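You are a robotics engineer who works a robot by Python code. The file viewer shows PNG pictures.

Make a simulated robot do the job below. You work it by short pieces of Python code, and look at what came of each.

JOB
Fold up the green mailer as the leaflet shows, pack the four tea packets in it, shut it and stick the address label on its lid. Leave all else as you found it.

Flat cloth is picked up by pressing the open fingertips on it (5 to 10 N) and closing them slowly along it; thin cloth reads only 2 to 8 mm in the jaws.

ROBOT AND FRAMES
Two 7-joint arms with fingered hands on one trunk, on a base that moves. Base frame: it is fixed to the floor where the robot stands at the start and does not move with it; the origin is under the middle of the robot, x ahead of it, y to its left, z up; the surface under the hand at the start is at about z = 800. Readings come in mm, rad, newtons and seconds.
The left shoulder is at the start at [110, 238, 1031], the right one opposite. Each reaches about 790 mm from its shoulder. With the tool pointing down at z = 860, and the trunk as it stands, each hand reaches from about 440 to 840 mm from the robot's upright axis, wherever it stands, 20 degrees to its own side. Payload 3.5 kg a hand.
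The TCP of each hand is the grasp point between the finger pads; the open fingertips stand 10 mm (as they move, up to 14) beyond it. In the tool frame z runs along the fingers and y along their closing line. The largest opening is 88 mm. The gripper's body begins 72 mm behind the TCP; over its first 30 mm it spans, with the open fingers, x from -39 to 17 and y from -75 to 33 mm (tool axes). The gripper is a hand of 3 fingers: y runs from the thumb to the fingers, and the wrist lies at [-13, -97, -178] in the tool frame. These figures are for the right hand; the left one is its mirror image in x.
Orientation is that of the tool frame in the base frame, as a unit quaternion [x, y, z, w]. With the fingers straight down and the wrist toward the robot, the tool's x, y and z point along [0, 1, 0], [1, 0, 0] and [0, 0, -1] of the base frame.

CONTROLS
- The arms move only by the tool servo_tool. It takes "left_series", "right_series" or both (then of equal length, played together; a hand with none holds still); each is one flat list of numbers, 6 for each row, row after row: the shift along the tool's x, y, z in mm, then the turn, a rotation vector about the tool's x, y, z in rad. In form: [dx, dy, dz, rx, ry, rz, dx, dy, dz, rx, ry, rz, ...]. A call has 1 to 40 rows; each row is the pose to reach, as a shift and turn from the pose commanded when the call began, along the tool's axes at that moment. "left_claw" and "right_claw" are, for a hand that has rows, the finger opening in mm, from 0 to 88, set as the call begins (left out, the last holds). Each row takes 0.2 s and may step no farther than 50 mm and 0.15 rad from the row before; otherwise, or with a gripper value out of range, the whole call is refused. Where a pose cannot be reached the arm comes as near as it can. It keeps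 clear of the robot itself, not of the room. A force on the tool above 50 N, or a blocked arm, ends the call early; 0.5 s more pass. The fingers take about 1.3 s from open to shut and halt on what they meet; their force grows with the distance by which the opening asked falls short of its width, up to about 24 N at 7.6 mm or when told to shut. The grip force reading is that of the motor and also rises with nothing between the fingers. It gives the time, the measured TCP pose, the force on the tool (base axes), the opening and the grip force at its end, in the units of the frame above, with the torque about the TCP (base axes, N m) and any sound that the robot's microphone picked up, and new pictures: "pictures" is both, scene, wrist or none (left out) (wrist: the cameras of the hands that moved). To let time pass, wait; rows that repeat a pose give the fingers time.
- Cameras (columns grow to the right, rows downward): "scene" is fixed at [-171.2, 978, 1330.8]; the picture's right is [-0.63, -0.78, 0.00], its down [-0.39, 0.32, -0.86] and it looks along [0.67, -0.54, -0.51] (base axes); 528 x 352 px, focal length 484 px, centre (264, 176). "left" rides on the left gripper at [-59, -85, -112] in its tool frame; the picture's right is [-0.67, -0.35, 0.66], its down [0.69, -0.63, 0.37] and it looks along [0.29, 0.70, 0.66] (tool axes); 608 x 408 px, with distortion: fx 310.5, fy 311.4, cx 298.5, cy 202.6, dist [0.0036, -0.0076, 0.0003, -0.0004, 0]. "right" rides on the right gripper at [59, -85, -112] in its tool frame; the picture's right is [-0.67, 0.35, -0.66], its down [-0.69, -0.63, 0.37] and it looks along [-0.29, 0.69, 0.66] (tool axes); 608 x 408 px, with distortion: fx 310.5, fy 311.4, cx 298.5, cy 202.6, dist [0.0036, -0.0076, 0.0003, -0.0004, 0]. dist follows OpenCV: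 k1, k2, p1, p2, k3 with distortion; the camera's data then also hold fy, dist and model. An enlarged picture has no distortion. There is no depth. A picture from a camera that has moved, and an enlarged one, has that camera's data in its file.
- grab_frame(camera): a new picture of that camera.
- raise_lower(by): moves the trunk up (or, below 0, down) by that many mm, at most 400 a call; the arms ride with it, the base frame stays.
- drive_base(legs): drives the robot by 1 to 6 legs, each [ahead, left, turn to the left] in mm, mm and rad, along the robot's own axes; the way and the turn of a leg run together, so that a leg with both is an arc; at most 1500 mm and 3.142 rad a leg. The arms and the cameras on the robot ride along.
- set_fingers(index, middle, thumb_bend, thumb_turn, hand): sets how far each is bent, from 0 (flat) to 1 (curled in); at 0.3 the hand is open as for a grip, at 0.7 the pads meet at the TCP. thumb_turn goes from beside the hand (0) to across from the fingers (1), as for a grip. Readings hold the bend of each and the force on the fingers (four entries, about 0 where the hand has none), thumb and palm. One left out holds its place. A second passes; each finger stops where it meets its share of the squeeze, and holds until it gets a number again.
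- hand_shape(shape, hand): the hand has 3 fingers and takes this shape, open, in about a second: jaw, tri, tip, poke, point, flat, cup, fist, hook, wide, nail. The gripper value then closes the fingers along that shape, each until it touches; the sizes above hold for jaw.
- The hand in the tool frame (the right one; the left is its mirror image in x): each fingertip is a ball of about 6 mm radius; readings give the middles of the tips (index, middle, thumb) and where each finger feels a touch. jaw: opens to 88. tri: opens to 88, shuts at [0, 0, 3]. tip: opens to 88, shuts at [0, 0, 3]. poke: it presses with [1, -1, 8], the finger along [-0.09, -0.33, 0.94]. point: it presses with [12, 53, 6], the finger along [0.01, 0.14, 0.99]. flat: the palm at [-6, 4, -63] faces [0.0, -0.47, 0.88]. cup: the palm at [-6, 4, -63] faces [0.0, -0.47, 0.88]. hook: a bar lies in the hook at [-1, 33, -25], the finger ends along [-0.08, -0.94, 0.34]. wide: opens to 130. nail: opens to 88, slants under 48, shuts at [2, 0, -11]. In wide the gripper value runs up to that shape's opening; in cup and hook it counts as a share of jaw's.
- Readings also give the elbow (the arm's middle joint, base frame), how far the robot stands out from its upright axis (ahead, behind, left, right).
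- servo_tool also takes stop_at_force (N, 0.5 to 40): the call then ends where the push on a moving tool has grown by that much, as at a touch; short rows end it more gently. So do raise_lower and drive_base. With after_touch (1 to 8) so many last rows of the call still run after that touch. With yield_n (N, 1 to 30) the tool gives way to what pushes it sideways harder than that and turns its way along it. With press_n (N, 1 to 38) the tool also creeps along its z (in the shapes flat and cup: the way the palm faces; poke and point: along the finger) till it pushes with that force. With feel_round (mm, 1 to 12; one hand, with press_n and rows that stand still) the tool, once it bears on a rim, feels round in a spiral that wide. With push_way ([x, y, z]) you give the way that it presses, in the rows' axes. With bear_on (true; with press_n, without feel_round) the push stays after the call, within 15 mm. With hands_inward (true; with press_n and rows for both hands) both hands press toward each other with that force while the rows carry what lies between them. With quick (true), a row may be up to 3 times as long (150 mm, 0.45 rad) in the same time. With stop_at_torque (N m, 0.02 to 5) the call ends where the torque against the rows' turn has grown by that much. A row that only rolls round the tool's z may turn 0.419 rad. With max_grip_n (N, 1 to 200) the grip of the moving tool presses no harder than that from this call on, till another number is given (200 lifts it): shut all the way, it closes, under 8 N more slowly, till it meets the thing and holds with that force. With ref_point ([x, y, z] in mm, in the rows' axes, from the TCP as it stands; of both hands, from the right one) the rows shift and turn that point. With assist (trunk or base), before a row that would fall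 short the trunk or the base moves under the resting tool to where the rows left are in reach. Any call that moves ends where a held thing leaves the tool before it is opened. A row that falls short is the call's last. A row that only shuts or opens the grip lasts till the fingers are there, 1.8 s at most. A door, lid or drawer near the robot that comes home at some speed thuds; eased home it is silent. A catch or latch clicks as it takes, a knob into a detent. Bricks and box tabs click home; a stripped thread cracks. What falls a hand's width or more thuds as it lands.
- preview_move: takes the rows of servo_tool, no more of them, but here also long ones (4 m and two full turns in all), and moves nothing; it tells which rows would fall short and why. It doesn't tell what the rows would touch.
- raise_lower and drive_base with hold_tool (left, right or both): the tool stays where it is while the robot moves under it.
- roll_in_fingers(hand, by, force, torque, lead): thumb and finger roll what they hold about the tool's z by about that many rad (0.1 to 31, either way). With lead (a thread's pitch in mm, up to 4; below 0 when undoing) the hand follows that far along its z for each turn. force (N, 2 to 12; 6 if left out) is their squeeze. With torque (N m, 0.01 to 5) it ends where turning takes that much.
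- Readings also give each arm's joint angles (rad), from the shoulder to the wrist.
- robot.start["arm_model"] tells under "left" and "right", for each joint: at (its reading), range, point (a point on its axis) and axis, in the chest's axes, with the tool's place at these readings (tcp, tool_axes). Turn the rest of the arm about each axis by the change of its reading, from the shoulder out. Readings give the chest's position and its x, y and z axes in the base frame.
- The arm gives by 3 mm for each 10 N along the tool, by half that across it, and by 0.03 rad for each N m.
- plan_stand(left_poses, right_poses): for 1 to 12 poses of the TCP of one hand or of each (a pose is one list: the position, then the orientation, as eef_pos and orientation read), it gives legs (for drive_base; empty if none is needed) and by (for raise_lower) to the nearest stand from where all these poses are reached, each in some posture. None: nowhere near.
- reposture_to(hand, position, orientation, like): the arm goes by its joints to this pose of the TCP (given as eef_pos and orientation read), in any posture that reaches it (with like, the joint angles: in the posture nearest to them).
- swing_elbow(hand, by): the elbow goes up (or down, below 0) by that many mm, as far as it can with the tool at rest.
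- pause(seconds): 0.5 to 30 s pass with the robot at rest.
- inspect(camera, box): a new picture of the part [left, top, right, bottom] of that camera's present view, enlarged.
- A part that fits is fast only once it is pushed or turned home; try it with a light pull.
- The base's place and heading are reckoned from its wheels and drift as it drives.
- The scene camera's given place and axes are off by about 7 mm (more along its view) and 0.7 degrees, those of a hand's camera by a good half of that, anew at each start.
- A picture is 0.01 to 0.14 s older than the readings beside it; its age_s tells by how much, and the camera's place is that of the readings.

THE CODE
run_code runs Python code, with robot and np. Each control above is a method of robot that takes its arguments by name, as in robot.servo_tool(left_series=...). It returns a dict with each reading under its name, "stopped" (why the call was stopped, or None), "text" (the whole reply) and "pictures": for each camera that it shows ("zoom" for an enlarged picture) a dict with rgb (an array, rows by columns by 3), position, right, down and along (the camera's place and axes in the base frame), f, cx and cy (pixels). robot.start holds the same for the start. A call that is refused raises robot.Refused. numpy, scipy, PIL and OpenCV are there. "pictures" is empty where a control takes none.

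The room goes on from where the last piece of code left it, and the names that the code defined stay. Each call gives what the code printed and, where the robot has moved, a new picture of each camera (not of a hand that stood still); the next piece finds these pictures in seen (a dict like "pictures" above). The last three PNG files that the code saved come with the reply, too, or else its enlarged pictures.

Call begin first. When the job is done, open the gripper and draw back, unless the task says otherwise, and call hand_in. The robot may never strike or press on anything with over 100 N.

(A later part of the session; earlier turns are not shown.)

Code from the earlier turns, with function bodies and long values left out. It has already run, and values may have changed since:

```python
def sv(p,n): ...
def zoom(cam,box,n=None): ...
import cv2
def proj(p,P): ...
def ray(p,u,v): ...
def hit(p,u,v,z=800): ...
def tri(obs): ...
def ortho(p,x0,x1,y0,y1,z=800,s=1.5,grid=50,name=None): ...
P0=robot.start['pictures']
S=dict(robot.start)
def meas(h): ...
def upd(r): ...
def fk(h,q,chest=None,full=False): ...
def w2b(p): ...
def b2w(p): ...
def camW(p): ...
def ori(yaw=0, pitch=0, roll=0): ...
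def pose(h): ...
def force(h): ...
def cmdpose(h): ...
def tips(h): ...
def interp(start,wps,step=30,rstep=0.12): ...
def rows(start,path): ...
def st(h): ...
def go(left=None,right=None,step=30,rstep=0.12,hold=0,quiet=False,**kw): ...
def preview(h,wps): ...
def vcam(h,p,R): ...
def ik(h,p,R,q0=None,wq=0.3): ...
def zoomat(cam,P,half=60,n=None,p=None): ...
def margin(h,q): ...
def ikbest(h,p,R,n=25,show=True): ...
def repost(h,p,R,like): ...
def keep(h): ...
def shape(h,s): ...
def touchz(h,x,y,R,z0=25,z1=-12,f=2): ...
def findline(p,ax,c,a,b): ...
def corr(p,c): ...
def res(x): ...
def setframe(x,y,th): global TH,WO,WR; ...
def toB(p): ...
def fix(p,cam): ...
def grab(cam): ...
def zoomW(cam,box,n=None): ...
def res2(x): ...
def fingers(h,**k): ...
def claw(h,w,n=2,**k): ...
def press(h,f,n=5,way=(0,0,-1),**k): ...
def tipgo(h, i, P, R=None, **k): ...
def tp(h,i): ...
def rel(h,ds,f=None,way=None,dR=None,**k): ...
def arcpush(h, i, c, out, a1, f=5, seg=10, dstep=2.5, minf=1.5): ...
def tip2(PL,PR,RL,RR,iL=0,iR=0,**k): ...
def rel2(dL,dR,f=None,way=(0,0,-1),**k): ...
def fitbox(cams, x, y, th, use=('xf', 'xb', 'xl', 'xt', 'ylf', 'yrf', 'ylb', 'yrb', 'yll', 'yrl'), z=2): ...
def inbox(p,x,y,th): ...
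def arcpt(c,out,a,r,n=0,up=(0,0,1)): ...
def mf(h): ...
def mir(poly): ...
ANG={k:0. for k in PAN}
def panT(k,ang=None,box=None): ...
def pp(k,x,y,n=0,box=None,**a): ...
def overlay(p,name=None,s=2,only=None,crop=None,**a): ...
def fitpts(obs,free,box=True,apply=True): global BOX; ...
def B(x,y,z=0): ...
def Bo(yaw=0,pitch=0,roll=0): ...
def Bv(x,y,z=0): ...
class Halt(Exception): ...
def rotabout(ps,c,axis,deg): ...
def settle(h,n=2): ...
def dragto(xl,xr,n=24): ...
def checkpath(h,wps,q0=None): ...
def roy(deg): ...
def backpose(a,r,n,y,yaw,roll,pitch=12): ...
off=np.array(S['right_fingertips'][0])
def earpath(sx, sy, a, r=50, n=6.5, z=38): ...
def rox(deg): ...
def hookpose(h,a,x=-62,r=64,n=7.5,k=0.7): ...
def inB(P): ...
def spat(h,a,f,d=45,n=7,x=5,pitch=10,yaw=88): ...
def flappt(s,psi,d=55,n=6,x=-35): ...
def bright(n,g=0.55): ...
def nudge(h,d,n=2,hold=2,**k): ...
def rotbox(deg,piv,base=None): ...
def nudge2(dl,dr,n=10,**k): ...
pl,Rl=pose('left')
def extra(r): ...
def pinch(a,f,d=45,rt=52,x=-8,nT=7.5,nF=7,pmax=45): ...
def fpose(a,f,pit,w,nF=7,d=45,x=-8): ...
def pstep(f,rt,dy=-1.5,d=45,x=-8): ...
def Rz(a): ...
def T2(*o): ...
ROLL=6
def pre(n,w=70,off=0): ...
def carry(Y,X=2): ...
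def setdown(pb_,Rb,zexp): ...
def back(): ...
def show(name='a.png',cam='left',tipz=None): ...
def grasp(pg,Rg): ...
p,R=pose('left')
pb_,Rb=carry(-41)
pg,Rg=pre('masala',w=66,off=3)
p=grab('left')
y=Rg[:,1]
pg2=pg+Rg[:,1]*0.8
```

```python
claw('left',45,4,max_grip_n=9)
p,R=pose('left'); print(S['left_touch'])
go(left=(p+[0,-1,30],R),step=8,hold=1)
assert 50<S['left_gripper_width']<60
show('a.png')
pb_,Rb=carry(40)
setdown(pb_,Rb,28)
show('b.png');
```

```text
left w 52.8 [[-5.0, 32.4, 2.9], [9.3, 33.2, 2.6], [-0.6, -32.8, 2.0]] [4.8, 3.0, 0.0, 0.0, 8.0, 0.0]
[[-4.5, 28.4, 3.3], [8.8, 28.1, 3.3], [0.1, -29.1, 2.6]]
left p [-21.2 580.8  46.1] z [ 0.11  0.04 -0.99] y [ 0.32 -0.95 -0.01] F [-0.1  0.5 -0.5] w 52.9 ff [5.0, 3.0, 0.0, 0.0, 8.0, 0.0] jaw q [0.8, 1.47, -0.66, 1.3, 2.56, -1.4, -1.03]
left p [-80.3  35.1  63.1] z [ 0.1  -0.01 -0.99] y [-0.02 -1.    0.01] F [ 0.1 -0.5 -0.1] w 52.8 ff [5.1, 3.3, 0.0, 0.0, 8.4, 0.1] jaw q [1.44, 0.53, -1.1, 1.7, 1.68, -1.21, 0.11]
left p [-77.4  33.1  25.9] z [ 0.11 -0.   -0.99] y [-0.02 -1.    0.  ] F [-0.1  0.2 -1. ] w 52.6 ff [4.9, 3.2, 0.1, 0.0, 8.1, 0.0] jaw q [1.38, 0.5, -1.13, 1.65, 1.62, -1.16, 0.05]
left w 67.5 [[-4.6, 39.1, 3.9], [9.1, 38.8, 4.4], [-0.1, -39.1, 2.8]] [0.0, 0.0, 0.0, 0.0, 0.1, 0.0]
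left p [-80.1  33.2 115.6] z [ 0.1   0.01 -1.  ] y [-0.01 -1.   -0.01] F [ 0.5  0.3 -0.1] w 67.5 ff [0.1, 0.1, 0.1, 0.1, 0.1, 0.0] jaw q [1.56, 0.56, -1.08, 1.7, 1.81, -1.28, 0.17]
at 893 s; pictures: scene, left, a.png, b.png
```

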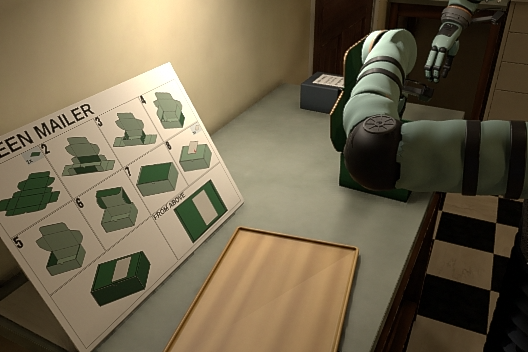

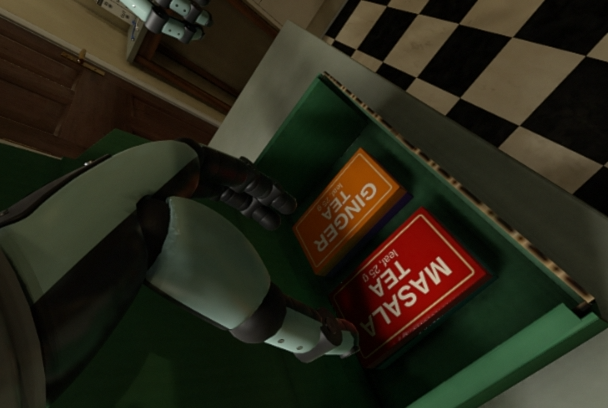

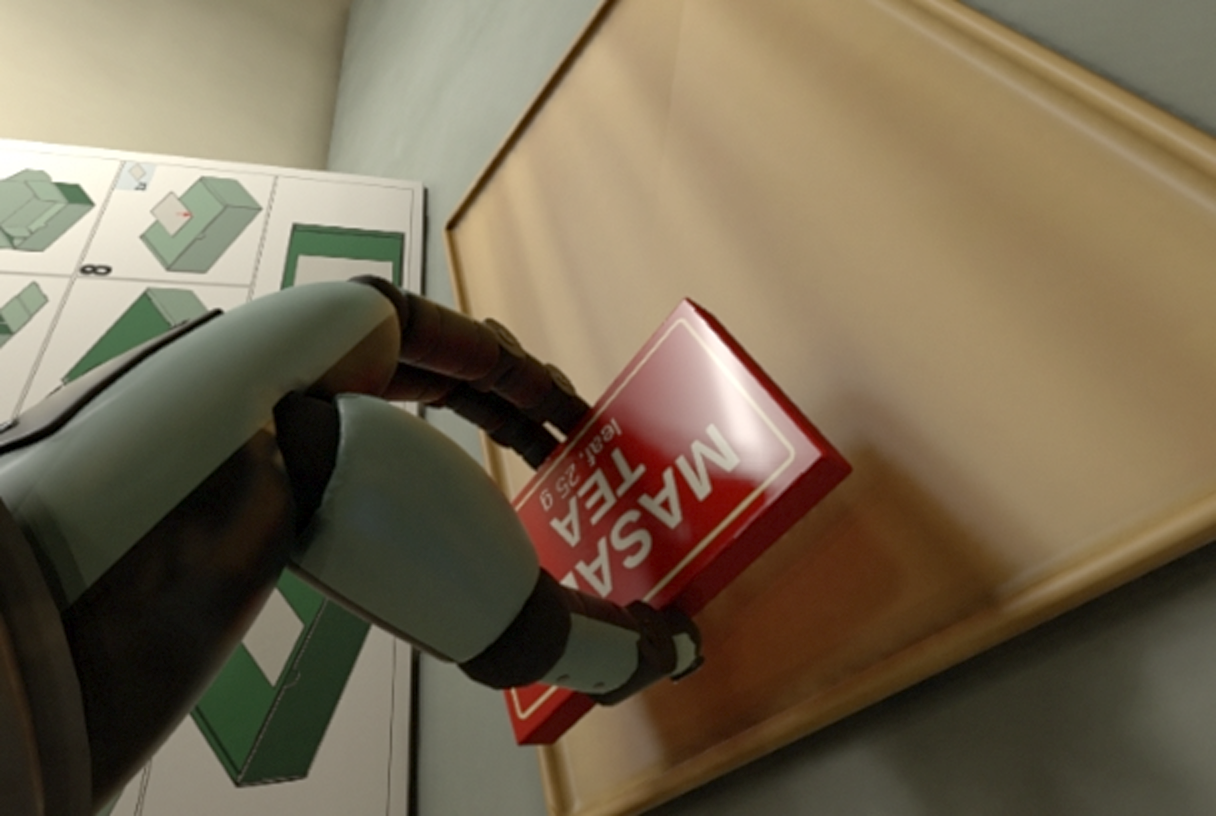

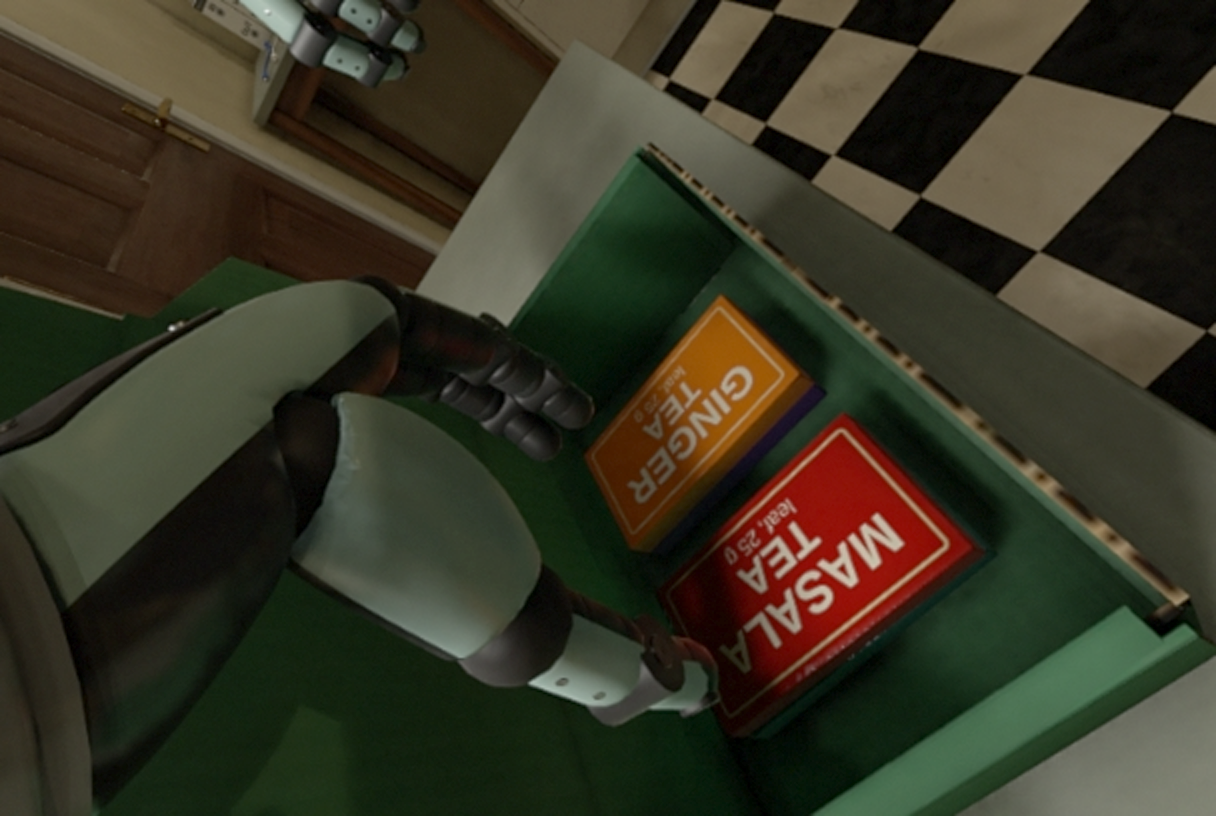

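```python
go(left=[(B(-15,110,135),Bo(-90,0,ROLL)),(np.array([-130,200,160.]),ori(-70,0,0))],step=35)
zoom('scene',[80,160,260,280],'a.png')
zoom('scene',[165,170,245,250],'b.png')
zoom('scene',[90,175,150,240],'c.png');
```

```text
left p [-131.1  200.2  158.3] z [-0.   -0.01 -1.  ] y [ 0.34 -0.94  0.01] F [-0.3 -0.2 -0.6] w 67.5 ff [0.0, 0.0, 0.1, 0.0, 0.0, 0.0] jaw q [1.44, 1.18, -0.95, 2.25, 1.9, -1.23, 0.54]
at 895 s; pictures: scene, left, a.png, b.png, c.png
```

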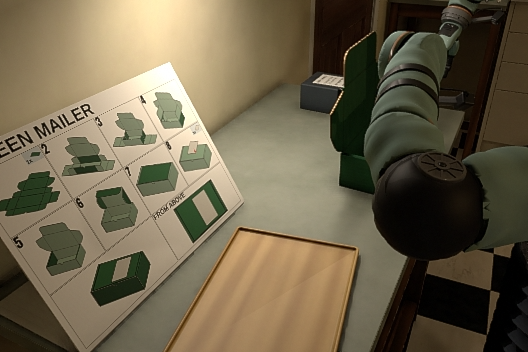

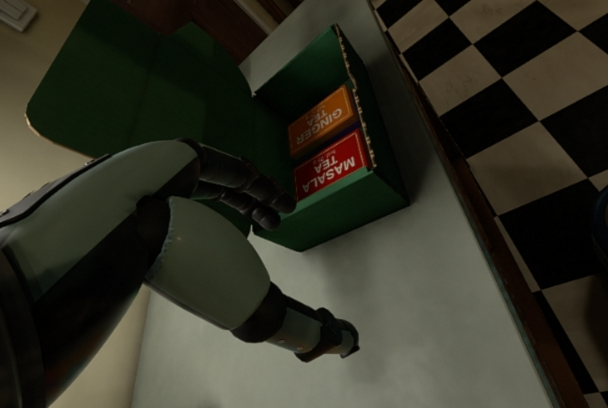

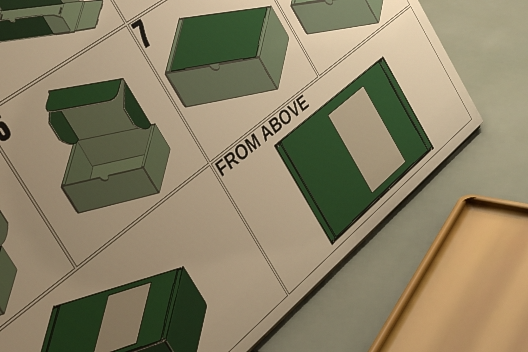

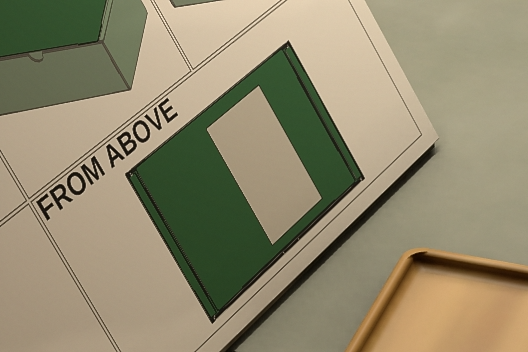

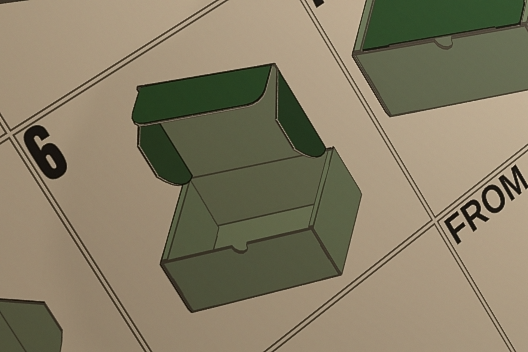

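```python
H=cv2.getPerspectiveTransform(np.float32([[125,174],[289,41],[363,179],[212,322]]),np.float32([[70,113],[70,-113],[-70,-113],[-70,113]]))
print(np.round(cv2.perspectiveTransform(np.float32([[[207,129],[260,86],[322,198],[272,244]]]),H),1))
r=upd(robot.drive_base(legs=[[-40,-130,0]],hold_tool='both')); extra(r)
print(S['stands out'],S['robot x, y, heading'],np.round(b2w([*S['robot x, y, heading'][:2],800])))
st('left'); st('right')
pl=grab('left'); pr=grab('right')
overlay(pl,'a.png'); overlay(pr,'b.png')
```

```text
[[[ 56.   17.1]
  [ 55.6 -57.7]
  [-56.6 -58.4]
  [-56.2  17. ]]]
[494.0, 263.0, 572.0, 568.0] [-103.2, -19.7, 0.4] [-592.   -4.    0.]
left p [-132.   201.8  159.7] z [ 0.   -0.01 -1.  ] y [ 0.34 -0.94  0.01] F [ 0.3 -0.  -0.9] w 67.5 ff [0.0, 0.0, 0.0, 0.0, 0.0, 0.1] jaw q [1.2, 1.5, -0.78, 2.08, 2.26, -1.21, -0.05]
right p [-131.4 -200.4  160.8] z [-0.  0. -1.] y [0.35 0.94 0.  ] F [-0.6 -0.1  0.4] w 29.0 ff [0.1, 0.0, 0.0, 0.0, 0.1, 0.0] jaw q [1.34, 1.5, -0.94, 2.08, 2.26, -1.16, -0.05]
at 898 s; pictures: scene, a.png, b.png
```

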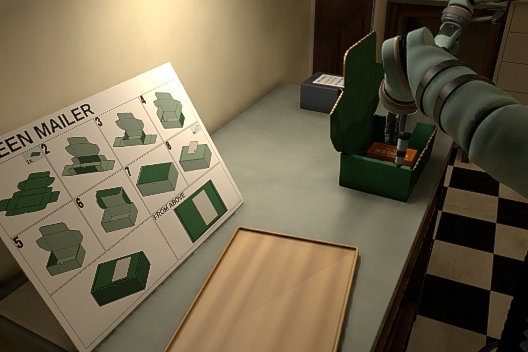

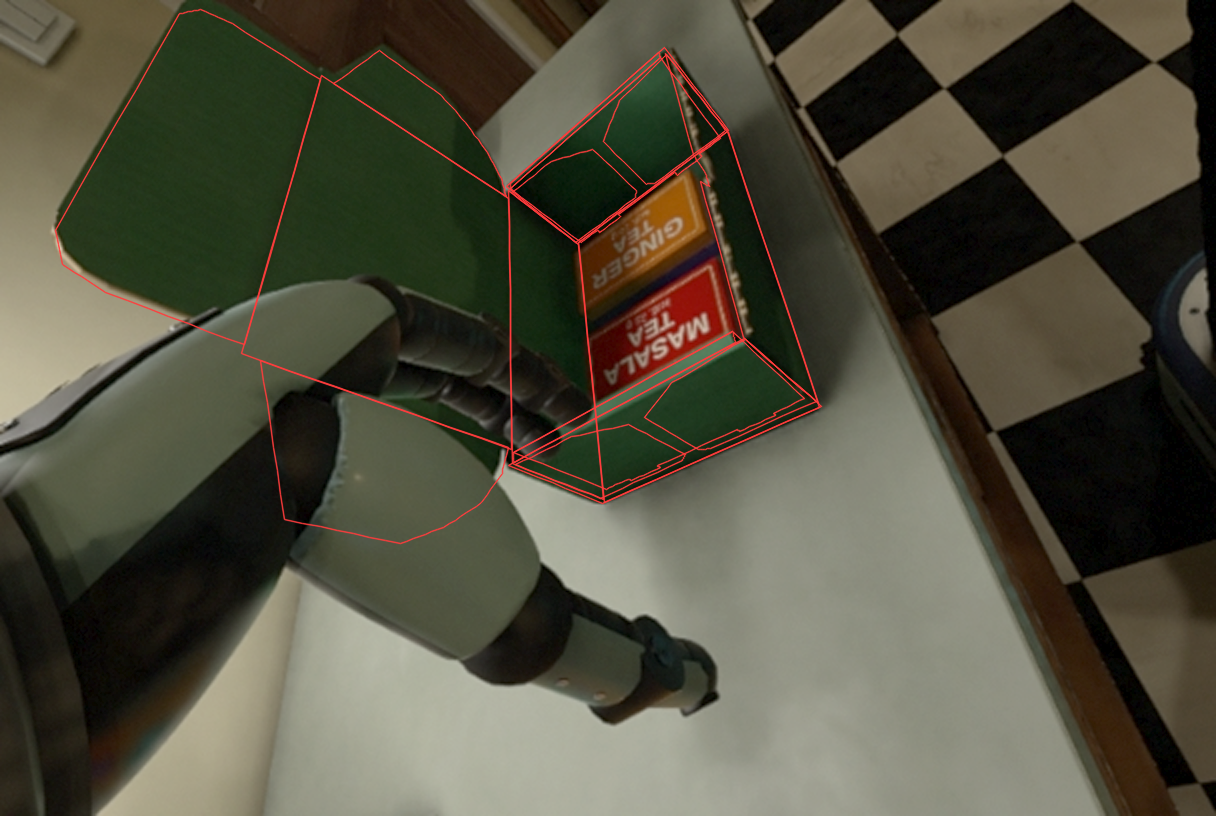

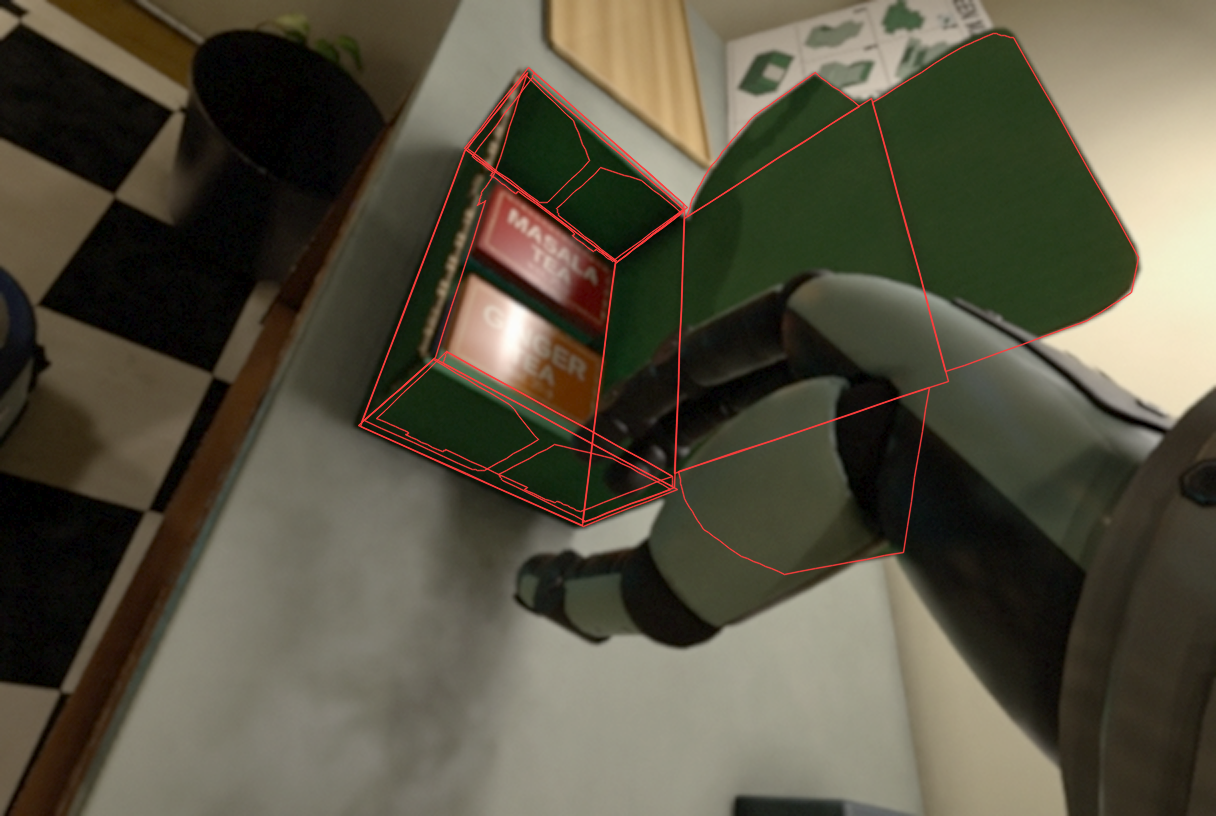

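```python
ANG['front']=87.5
Rh=Bo(82,0,-12)
wp=[(B(-30,-100,140),Rh),(B(-15,-39,120),Rh),(B(-15,-39,50),Rh)]
checkpath('right',wp)
go(right=wp,right_claw=64,max_grip_n=200,step=25,hold=2)
print(np.round(inB(tips('right')),1))
show('a.png','right',tipz=30); show('b.png','left');
```

```text
[-111. -106.  140.] e 0.0 m 0.44 [ 1.43  1.19 -1.01  2.08  1.89 -1.14  0.04]
[-95. -45. 120.] e 0.0 m 0.55 [ 1.48  0.97 -1.09  1.96  1.75 -1.15  0.15]
[-95. -45.  50.] e 0.0 m 0.58 [ 1.34  0.92 -1.13  1.94  1.56 -1.06  0.1 ]
right p [-95.8 -45.1  49.5] z [ 0.2  -0.04 -0.98] y [ 0.15  0.99 -0.01] F [0.2 0.  0.4] w 62.9 ff [0.0, 0.0, 0.1, 0.0, 0.1, 0.0] jaw q [1.34, 0.93, -1.13, 1.96, 1.56, -1.06, 0.12]
[[-15.   -1.9  45.9]
 [ -0.4  -2.4  47.2]
 [-20.8 -76.9  47.3]]
at 901 s; pictures: scene, right, a.png, b.png
```

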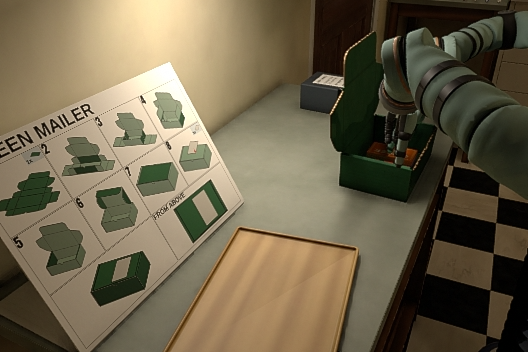

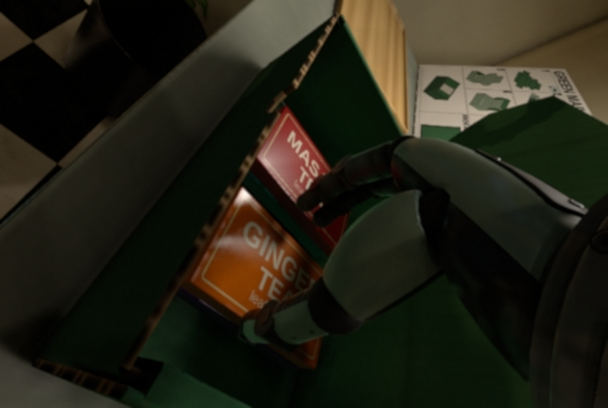

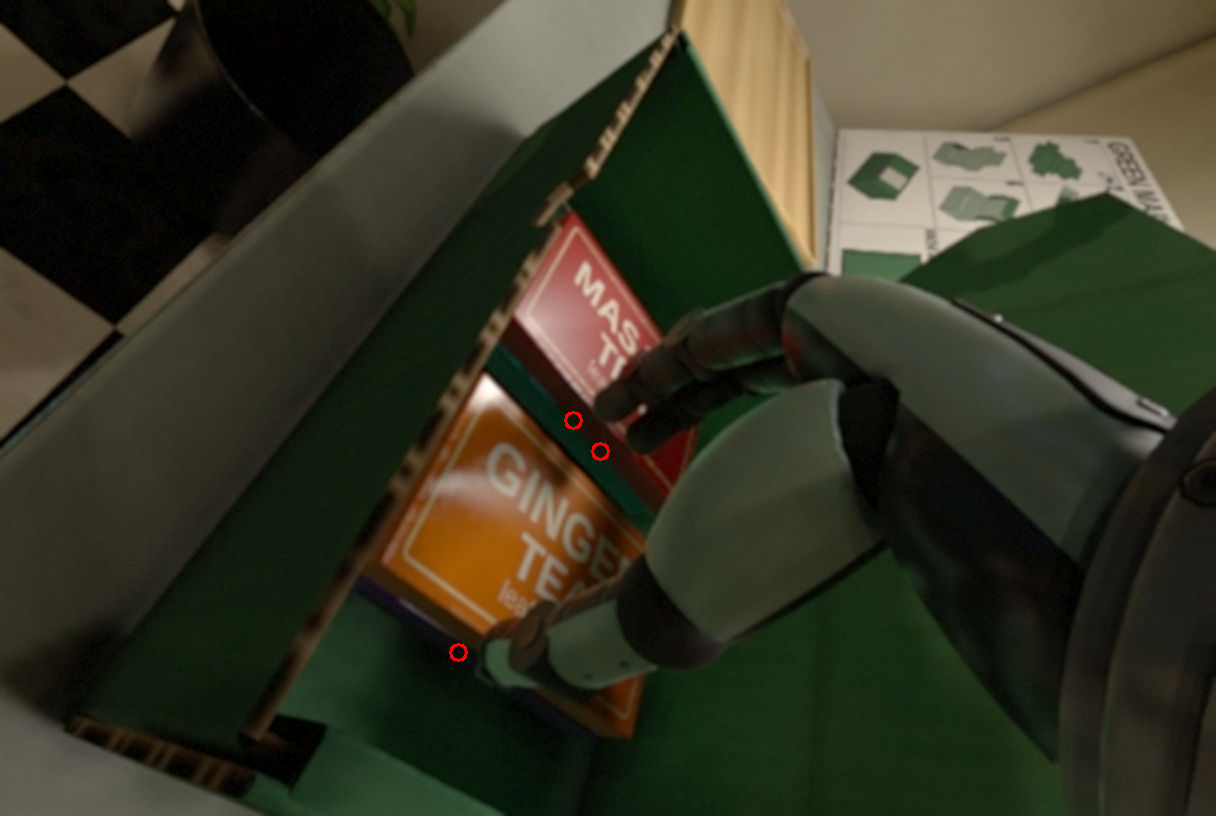

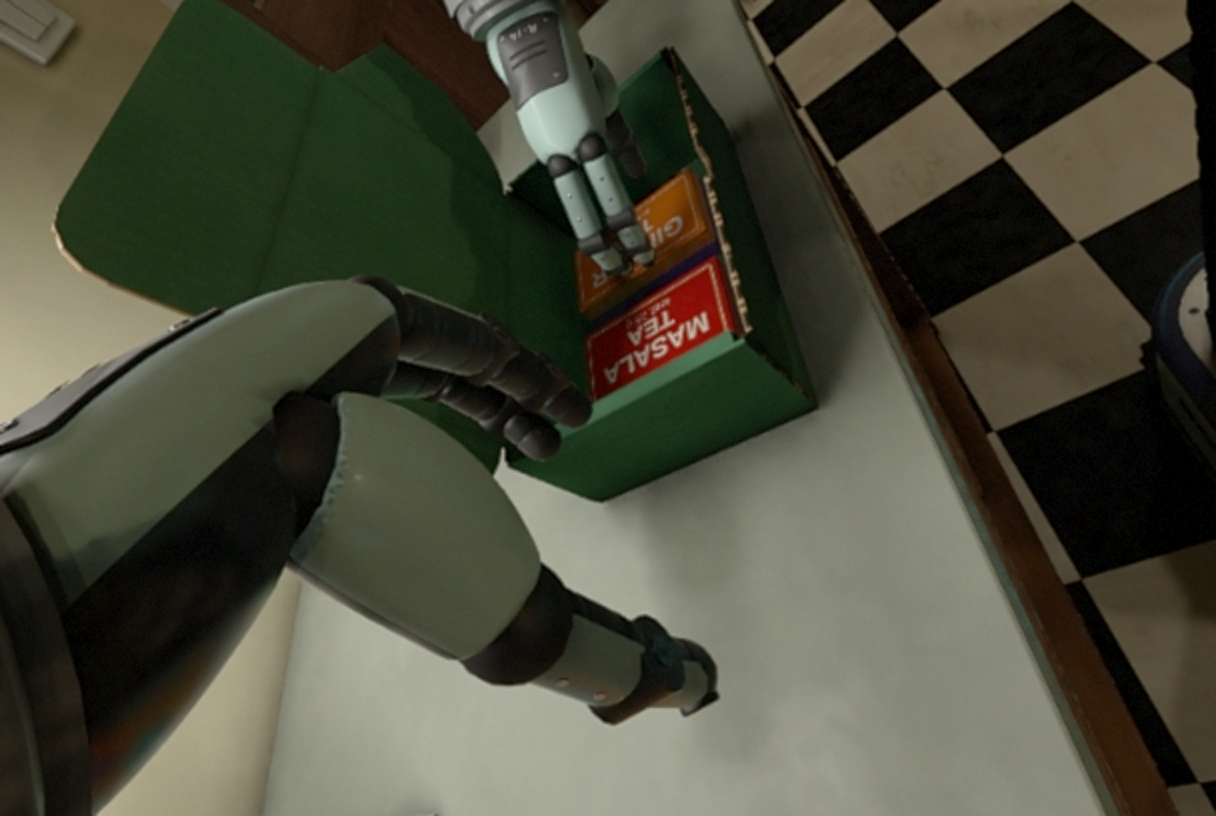

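```python
go(right=(B(-15,-40.5,8),Rh),step=4,stop_at_force=4)
print(np.round(inB(tips('right')),1))
assert pose('right')[0][2]<17
press('right',20,5,bear_on=True)
shape('left','point')
Rl=Bo(-100,45,0)
def dpt(side,th,r=50,s=205,n=7.5,flex=0):
    k='d'+side; return pp(k,s,(101.5+r)*(1 if side=='L' else -1),-n,**{k:th,'lid':ANG['lid']+flex})
P0=dpt('L',0); print(np.round(inB(P0),1))
off=np.array(S['left_fingertips'][0])
wp=[(np.array([-100,260,170.]),ori(-80,20,0)),(P0+Bv(12,60,10)-Rl@off,Rl),(P0+Bv(10,0,0)-Rl@off,Rl)]
checkpath('left',wp+[(dpt('L',95)-Rl@off,Rl)])
```

```text
STOPPED: stopped in row 9 (right hand): the force on the tool changed by as much as was asked; the commanded pose now lies on the row's line, as far along as the tool got
right p [-96.8 -44.5  20.9] z [ 0.21 -0.03 -0.98] y [ 0.15  0.99 -0.  ] F [ 0.7 -0.4  0.2] w 62.9 ff [0.0, 0.0, 0.0, 0.0, 0.1, 0.0] jaw q [1.28, 0.9, -1.14, 1.94, 1.48, -1.02, 0.1]
[[-15.9  -1.3  17.4]
 [ -1.3  -1.8  18.9]
 [-21.7 -76.3  18.5]]
Traceback (most recent call last):
  File "code118", line 3, in <module>
    assert pose('right')[0][2]<17
           ^^^^^^^^^^^^^^^^^^^^^^
AssertionError
at 903 s; pictures: scene, right
```

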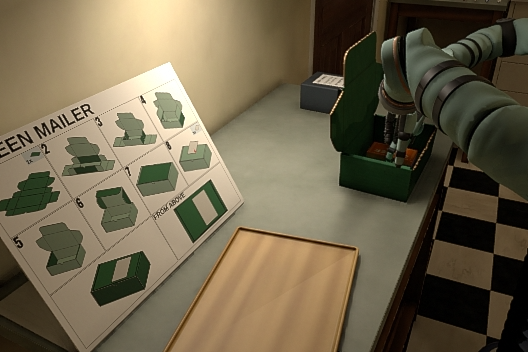

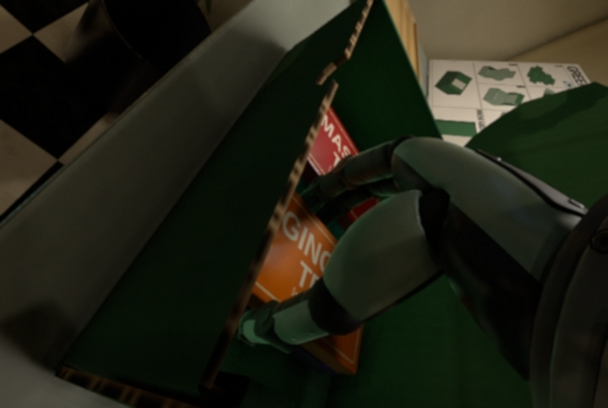

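```python
zoomat('left',B(-15,-30,60),90,'a.png'); bright('a.png')
zoomat('scene',B(-15,-30,60),45,'b.png'); bright('b.png')
print(S['right_touch'],S['right_wrist_torque'])
```

```text
[[6.2, 5.0, 3.3], [-9.0, 5.4, 2.1], [0.2, -3.7, 2.3]] [0.01, 0.0, 0.04]
at 903 s; pictures: a.png, b.png
```

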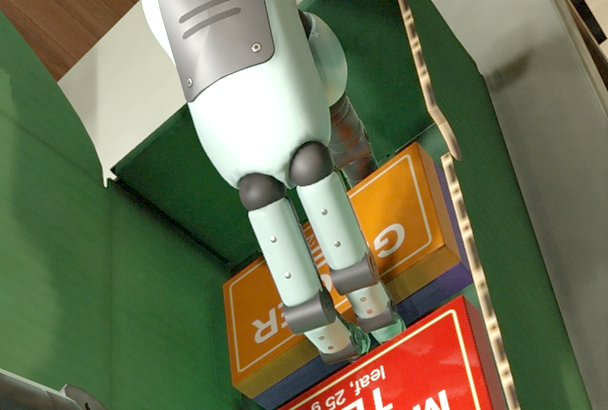

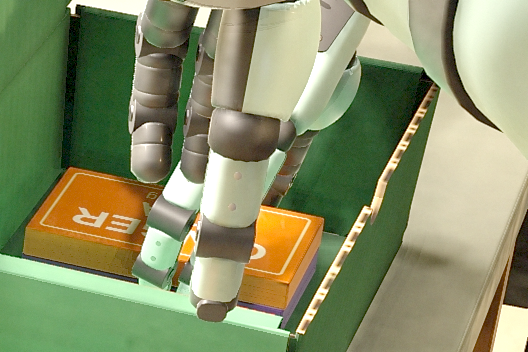

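```python
go(right=(B(-15,-43,24),Rh),step=3,hold=2)
go(right=(B(-15,-43,8),Rh),step=3,stop_at_force=4)
print(np.round(inB(tips('right')),1))
zoomat('left',B(-15,-30,60),90,'a.png'); bright('a.png')
```

```text
right p [-95.3 -51.3  24.4] z [ 0.21 -0.03 -0.98] y [ 0.15  0.99 -0.  ] F [0.4 0.2 0.9] w 63.0 ff [0.1, 0.1, 0.1, 0.0, 0.0, 0.0] jaw q [1.28, 0.92, -1.14, 1.94, 1.5, -1.02, 0.08]
STOPPED: stopped in row 6 (right hand): the force on the tool changed by as much as was asked; the commanded pose now lies on the row's line, as far along as the tool got
right p [-95.2 -46.7  13.9] z [ 0.2  -0.02 -0.98] y [0.15 0.99 0.01] F [0.2 0.3 1.2] w 62.9 ff [0.3, 0.0, 0.0, 0.1, 0.0, 0.1] jaw q [1.26, 0.9, -1.14, 1.92, 1.48, -1.0, 0.06]
[[-13.9  -2.4  10.8]
 [  0.3  -4.   12.2]
 [-20.2 -79.7  11.4]]
at 906 s; pictures: scene, right, a.png
```

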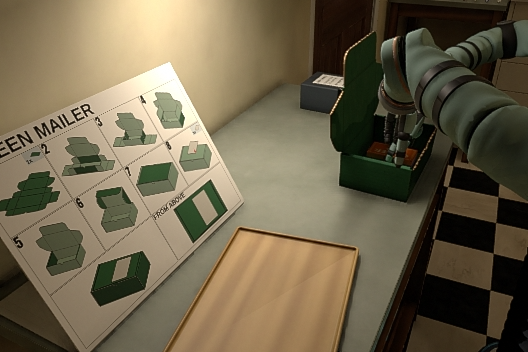

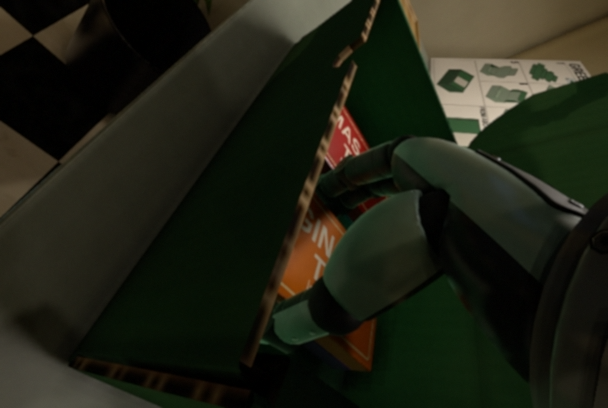

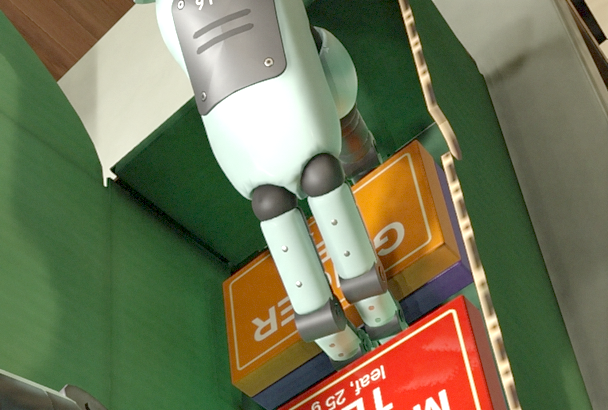

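```python
press('right',20,5,bear_on=True)
shape('left','point')
Rl=Bo(-100,45,0)
def dpt(side,th,r=50,s=205,n=7.5,flex=0):
    k='d'+side; return pp(k,s,(101.5+r)*(1 if side=='L' else -1),-n,**{k:th,'lid':ANG['lid']+flex})
P0=dpt('L',0); print(np.round(inB(P0),1))
off=np.array(S['left_fingertips'][0])
wp=[(np.array([-100,280,170.]),ori(-80,20,0)),(P0+Bv(12,60,10)-Rl@off,Rl),(P0+Bv(10,0,0)-Rl@off,Rl)]
checkpath('left',wp+[(dpt('L',95)-Rl@off,Rl)])
```

```text
right p [-96.3 -45.4  12.7] z [ 0.21 -0.02 -0.98] y [0.16 0.99 0.01] F [ 0.3  0.4 21.9] w 66.7 ff [12.6, 0.0, 0.0, 0.0, 9.8, 0.0] jaw q [1.25, 0.9, -1.14, 1.92, 1.47, -0.99, 0.06]
[[-93.8, -8.7, 8.3], [-80.7, -8.7, 11.2], [-101.3, -84.4, 9.5]]
left point [[-10.8, 54.7, -0.6], [8.0, -7.4, -42.5], [-15.6, 27.3, -22.9]] [0.27, 0.96, 0.98, 0.6]
[ 83.4 151.5 136. ]
[-100.  280.  170.] e 0.0 m 0.08 [ 0.8   1.45 -0.42  1.68  2.78 -1.4  -0.72]
[ 36. 240. 107.] e 25.3 m 0.03 [ 1.37  0.63 -0.08  0.19  2.83 -2.52 -0.79]
[ 33. 180.  97.] e 12.8 m 0.02 [ 1.39  0.54 -0.21  0.19  2.84 -2.38 -0.89]
[-35. 134. 102.] e 0.0 m 0.14 [ 0.98  0.56 -0.15  1.07  2.72 -2.03 -0.68]
at 909 s; pictures: scene, right, left
```

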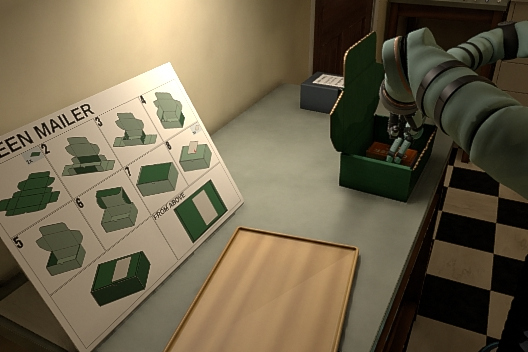

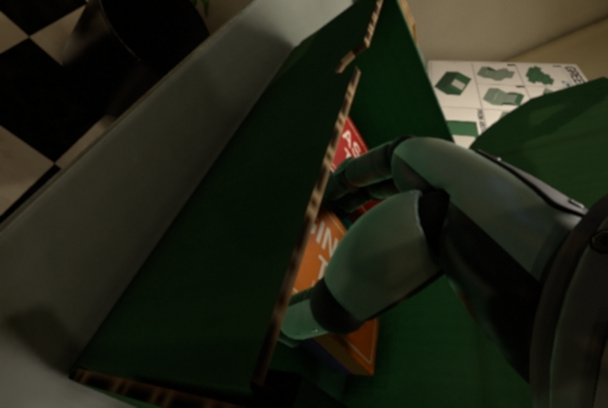

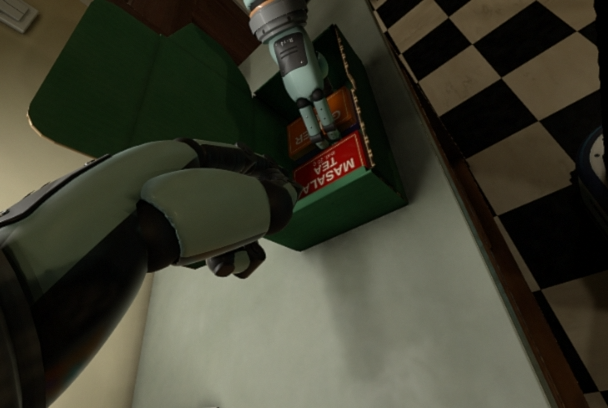

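```python
for yw,pi_ in [(-90,20),(-80,20),(-80,10),(-75,25)]:
    Rl=Bo(yw,pi_,0); print(yw,pi_)
    checkpath('left',[(P0+Bv(12,50,0)-Rl@off,Rl),(P0+Bv(10,0,0)-Rl@off,Rl),(dpt('L',95)-Rl@off,Rl)])
```

```text
-90 20
[ 30. 245. 117.] e 0.0 m 0.12 [ 1.3   0.88 -0.65  0.78  2.75 -1.93 -0.83]
[ 27. 195. 117.] e 0.0 m 0.21 [ 1.28  0.85 -0.65  0.94  2.65 -1.77 -0.79]
[-41. 149. 122.] e 0.0 m 0.35 [ 1.1   0.97 -0.61  1.46  2.52 -1.49 -0.64]
-80 20
[ 21. 246. 117.] e 0.0 m 0.23 [ 1.16  1.01 -0.63  1.09  2.63 -1.6  -0.78]
[ 18. 196. 117.] e 0.0 m 0.33 [ 1.17  0.97 -0.65  1.2   2.53 -1.47 -0.72]
[-50. 150. 122.] e 0.0 m 0.48 [ 1.04  1.08 -0.64  1.65  2.38 -1.22 -0.55]
-80 10
[ 20. 249. 126.] e 0.0 m 0.32 [ 1.26  1.04 -0.74  1.13  2.54 -1.63 -0.66]
[ 18. 199. 126.] e 0.0 m 0.41 [ 1.28  1.   -0.76  1.23  2.45 -1.52 -0.58]
[-51. 153. 131.] e 0.0 m 0.54 [ 1.19  1.11 -0.75  1.66  2.32 -1.32 -0.39]
-75 25
[ 17. 245. 112.] e 0.0 m 0.26 [ 1.05  1.04 -0.56  1.19  2.6  -1.45 -0.8 ]
[ 14. 195. 112.] e 0.0 m 0.37 [ 1.06  1.   -0.59  1.31  2.49 -1.31 -0.74]
[-54. 149. 118.] e 0.0 m 0.54 [ 0.93  1.11 -0.59  1.72  2.32 -1.06 -0.58]
at 909 s; pictures: none, as the robot has not moved
```

```python
Rl=Bo(-82,20,0)
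go(left=[(np.array([-100,270,150.]),ori(-78,10,0)),(P0+Bv(10,55,5)-Rl@off,Rl),(P0+Bv(9,3,0)-Rl@off,Rl)],step=20,hold=2)
tp('left',0); print(np.round(inB(tips('left')),1))
pl=grab('left'); overlay(pl,'a.png',only=['lid','tuck','dL','dR','back'])
zoomat('scene',B(60,120,140),70,'b.png'); bright('b.png')
```

```text
left p [ 19.6 196.8 118.6] z [ 0.04 -0.34 -0.94] y [ 0.12 -0.93  0.35] F [-0.6 -0.4  0.4] w 0.2 ff [0.1, 0.0, 0.1, 0.0, 0.0, 0.0] point q [1.15, 0.92, -0.56, 1.18, 2.51, -1.58, -0.68]
left tip [ 15.3 146.  136.9] F [-0.6 -0.4  0.4] ff [0.1, 0.0, 0.1, 0.0, 0.0, 0.0] touch [[-3.9, 28.0, 3.0], [7.1, 28.6, 2.2], [-0.1, -29.0, 2.8]]
[[ 93.  153.4 136.9]
 [101.2 227.8 162.1]
 [ 83.3 186.5 148.9]]
at 913 s; pictures: scene, left, a.png, b.png
```

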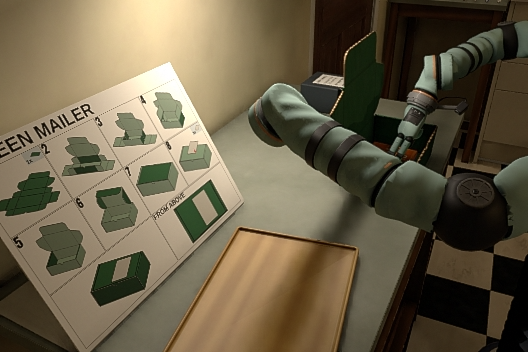

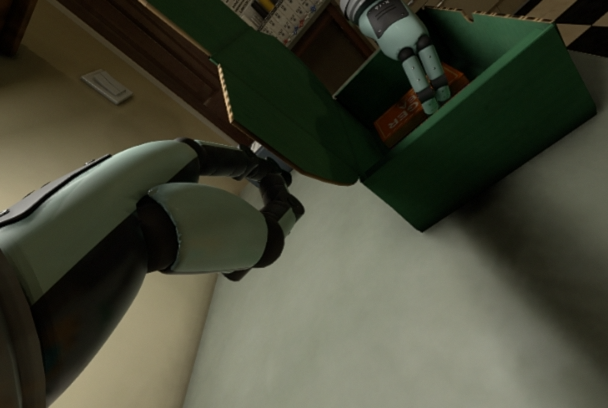

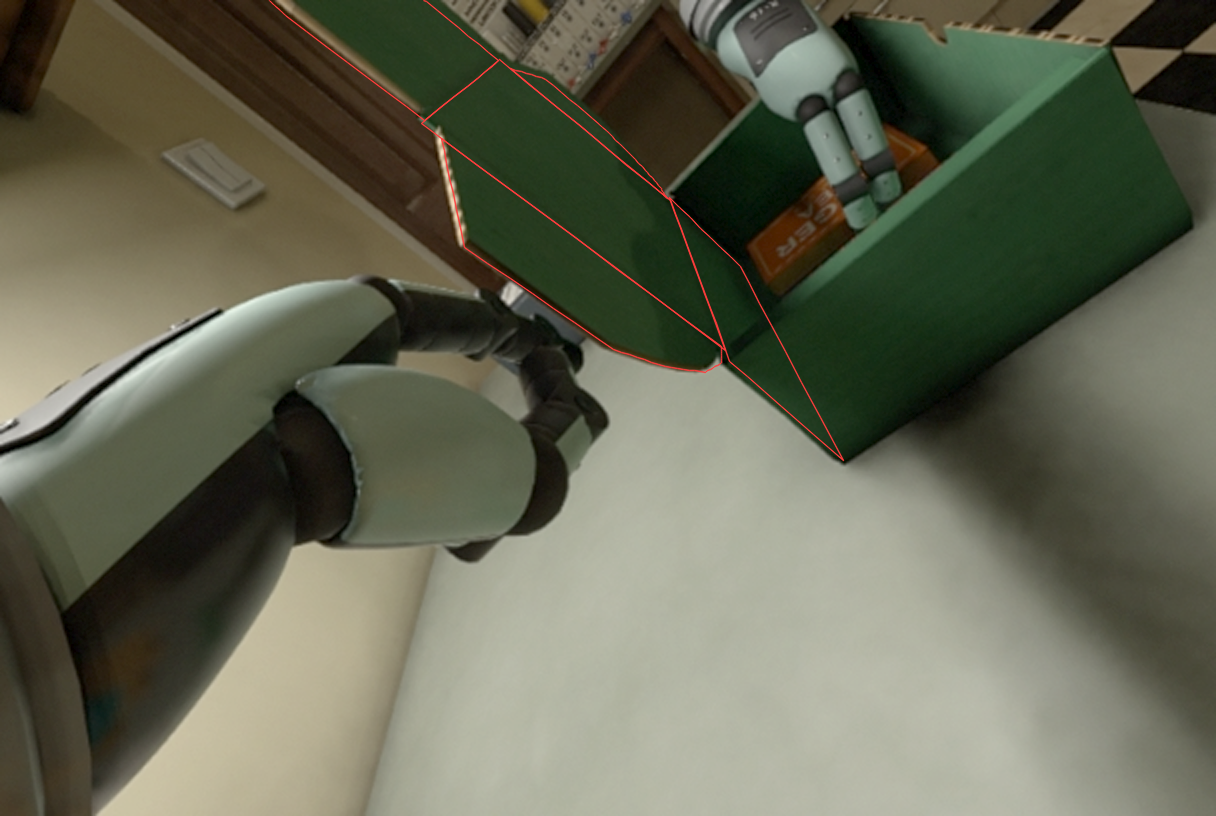

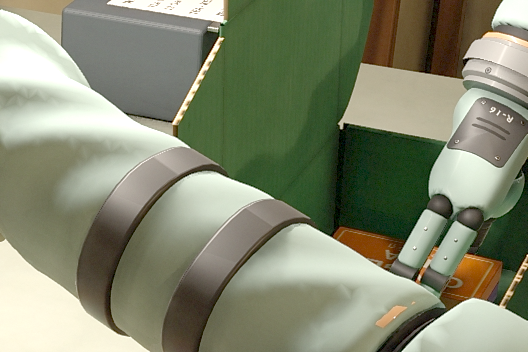

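```python
def darc(h,side,ths,R,r=52,**k):
    return tipgo(h,0,[dpt(side,t,r=r,flex=8*np.cos(np.radians(t))*min(t/20,1)) for t in ths],R,step=5,hold=2,**k)
darc('left','L',[0,10,20,30,40],Rl)
tp('left',0); st('right')
pl=grab('left'); overlay(pl,'a.png',only=['lid','tuck','dL','dR','back','base'],dL=40,lid=ANG['lid']+6)
```

```text
left p [-31.5 191.  116. ] z [ 0.04 -0.33 -0.94] y [ 0.12 -0.93  0.34] F [ 2.8  1.9 -1.1] w 0.2 ff [2.5, 0.0, 0.1, 0.1, 0.1, 0.0] point q [1.0, 1.04, -0.52, 1.5, 2.45, -1.44, -0.6]
left tip [-37.3 142.8 132.4] F [ 2.8  1.9 -1.1] ff [2.5, 0.0, 0.1, 0.1, 0.1, 0.0] touch [[-15.5, 55.9, 4.6], None, None]
right p [-96.8 -44.5  11.8] z [ 0.21 -0.02 -0.98] y [0.15 0.99 0.02] F [-1.   1.7 19.5] w 53.2 ff [12.6, 1.8, 0.0, 0.0, 10.4, 0.1] jaw q [1.25, 0.9, -1.14, 1.92, 1.47, -0.99, 0.06]
at 916 s; pictures: scene, left, a.png
```

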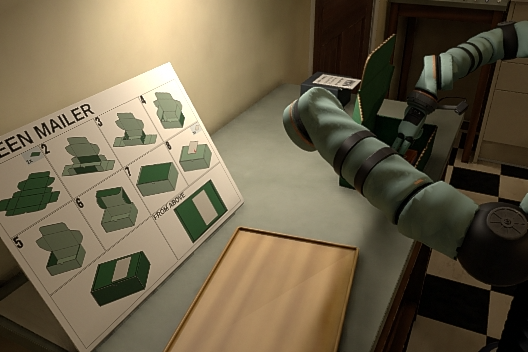

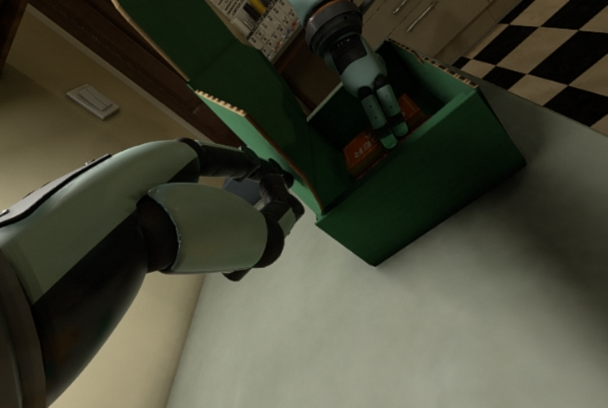

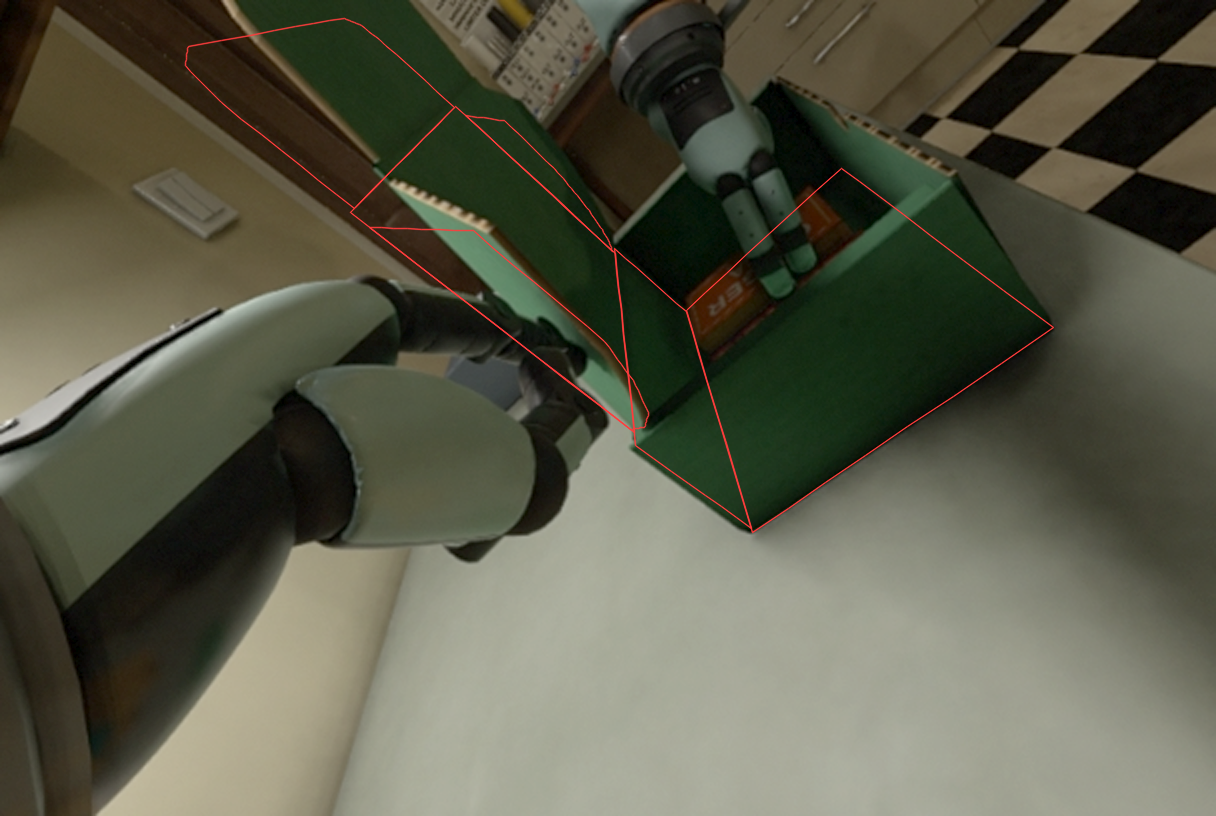

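```python
tipgo('left',0,[dpt('L',t,r=51,flex=f) for t,f in [(45,10),(55,9),(65,7),(75,5)]],Rl,step=5,hold=2)
tp('left',0); st('right')
pl=grab('left'); overlay(pl,'a.png',only=['lid','tuck','dL','dR','back','base'],dL=75,lid=ANG['lid']+8)
```

```text
left p [-50.  163.9 121.8] z [ 0.05 -0.34 -0.94] y [ 0.11 -0.93  0.34] F [ 0.9  1.  -0.3] w 0.2 ff [1.9, 0.0, 0.1, 0.0, 0.0, 0.0] point q [0.99, 1.04, -0.52, 1.61, 2.39, -1.36, -0.54]
left tip [-56.2 113.3 139.7] F [ 0.9  1.  -0.3] ff [1.9, 0.0, 0.1, 0.0, 0.0, 0.0] touch [[-16.4, 57.2, 4.5], None, None]
right p [-96.8 -44.5  11.8] z [ 0.21 -0.02 -0.98] y [0.15 0.99 0.02] F [-0.7  1.3 20.1] w 53.2 ff [12.7, 1.6, 0.0, 0.1, 10.3, 0.0] jaw q [1.25, 0.9, -1.14, 1.92, 1.47, -0.99, 0.06]
at 919 s; pictures: scene, left, a.png
```

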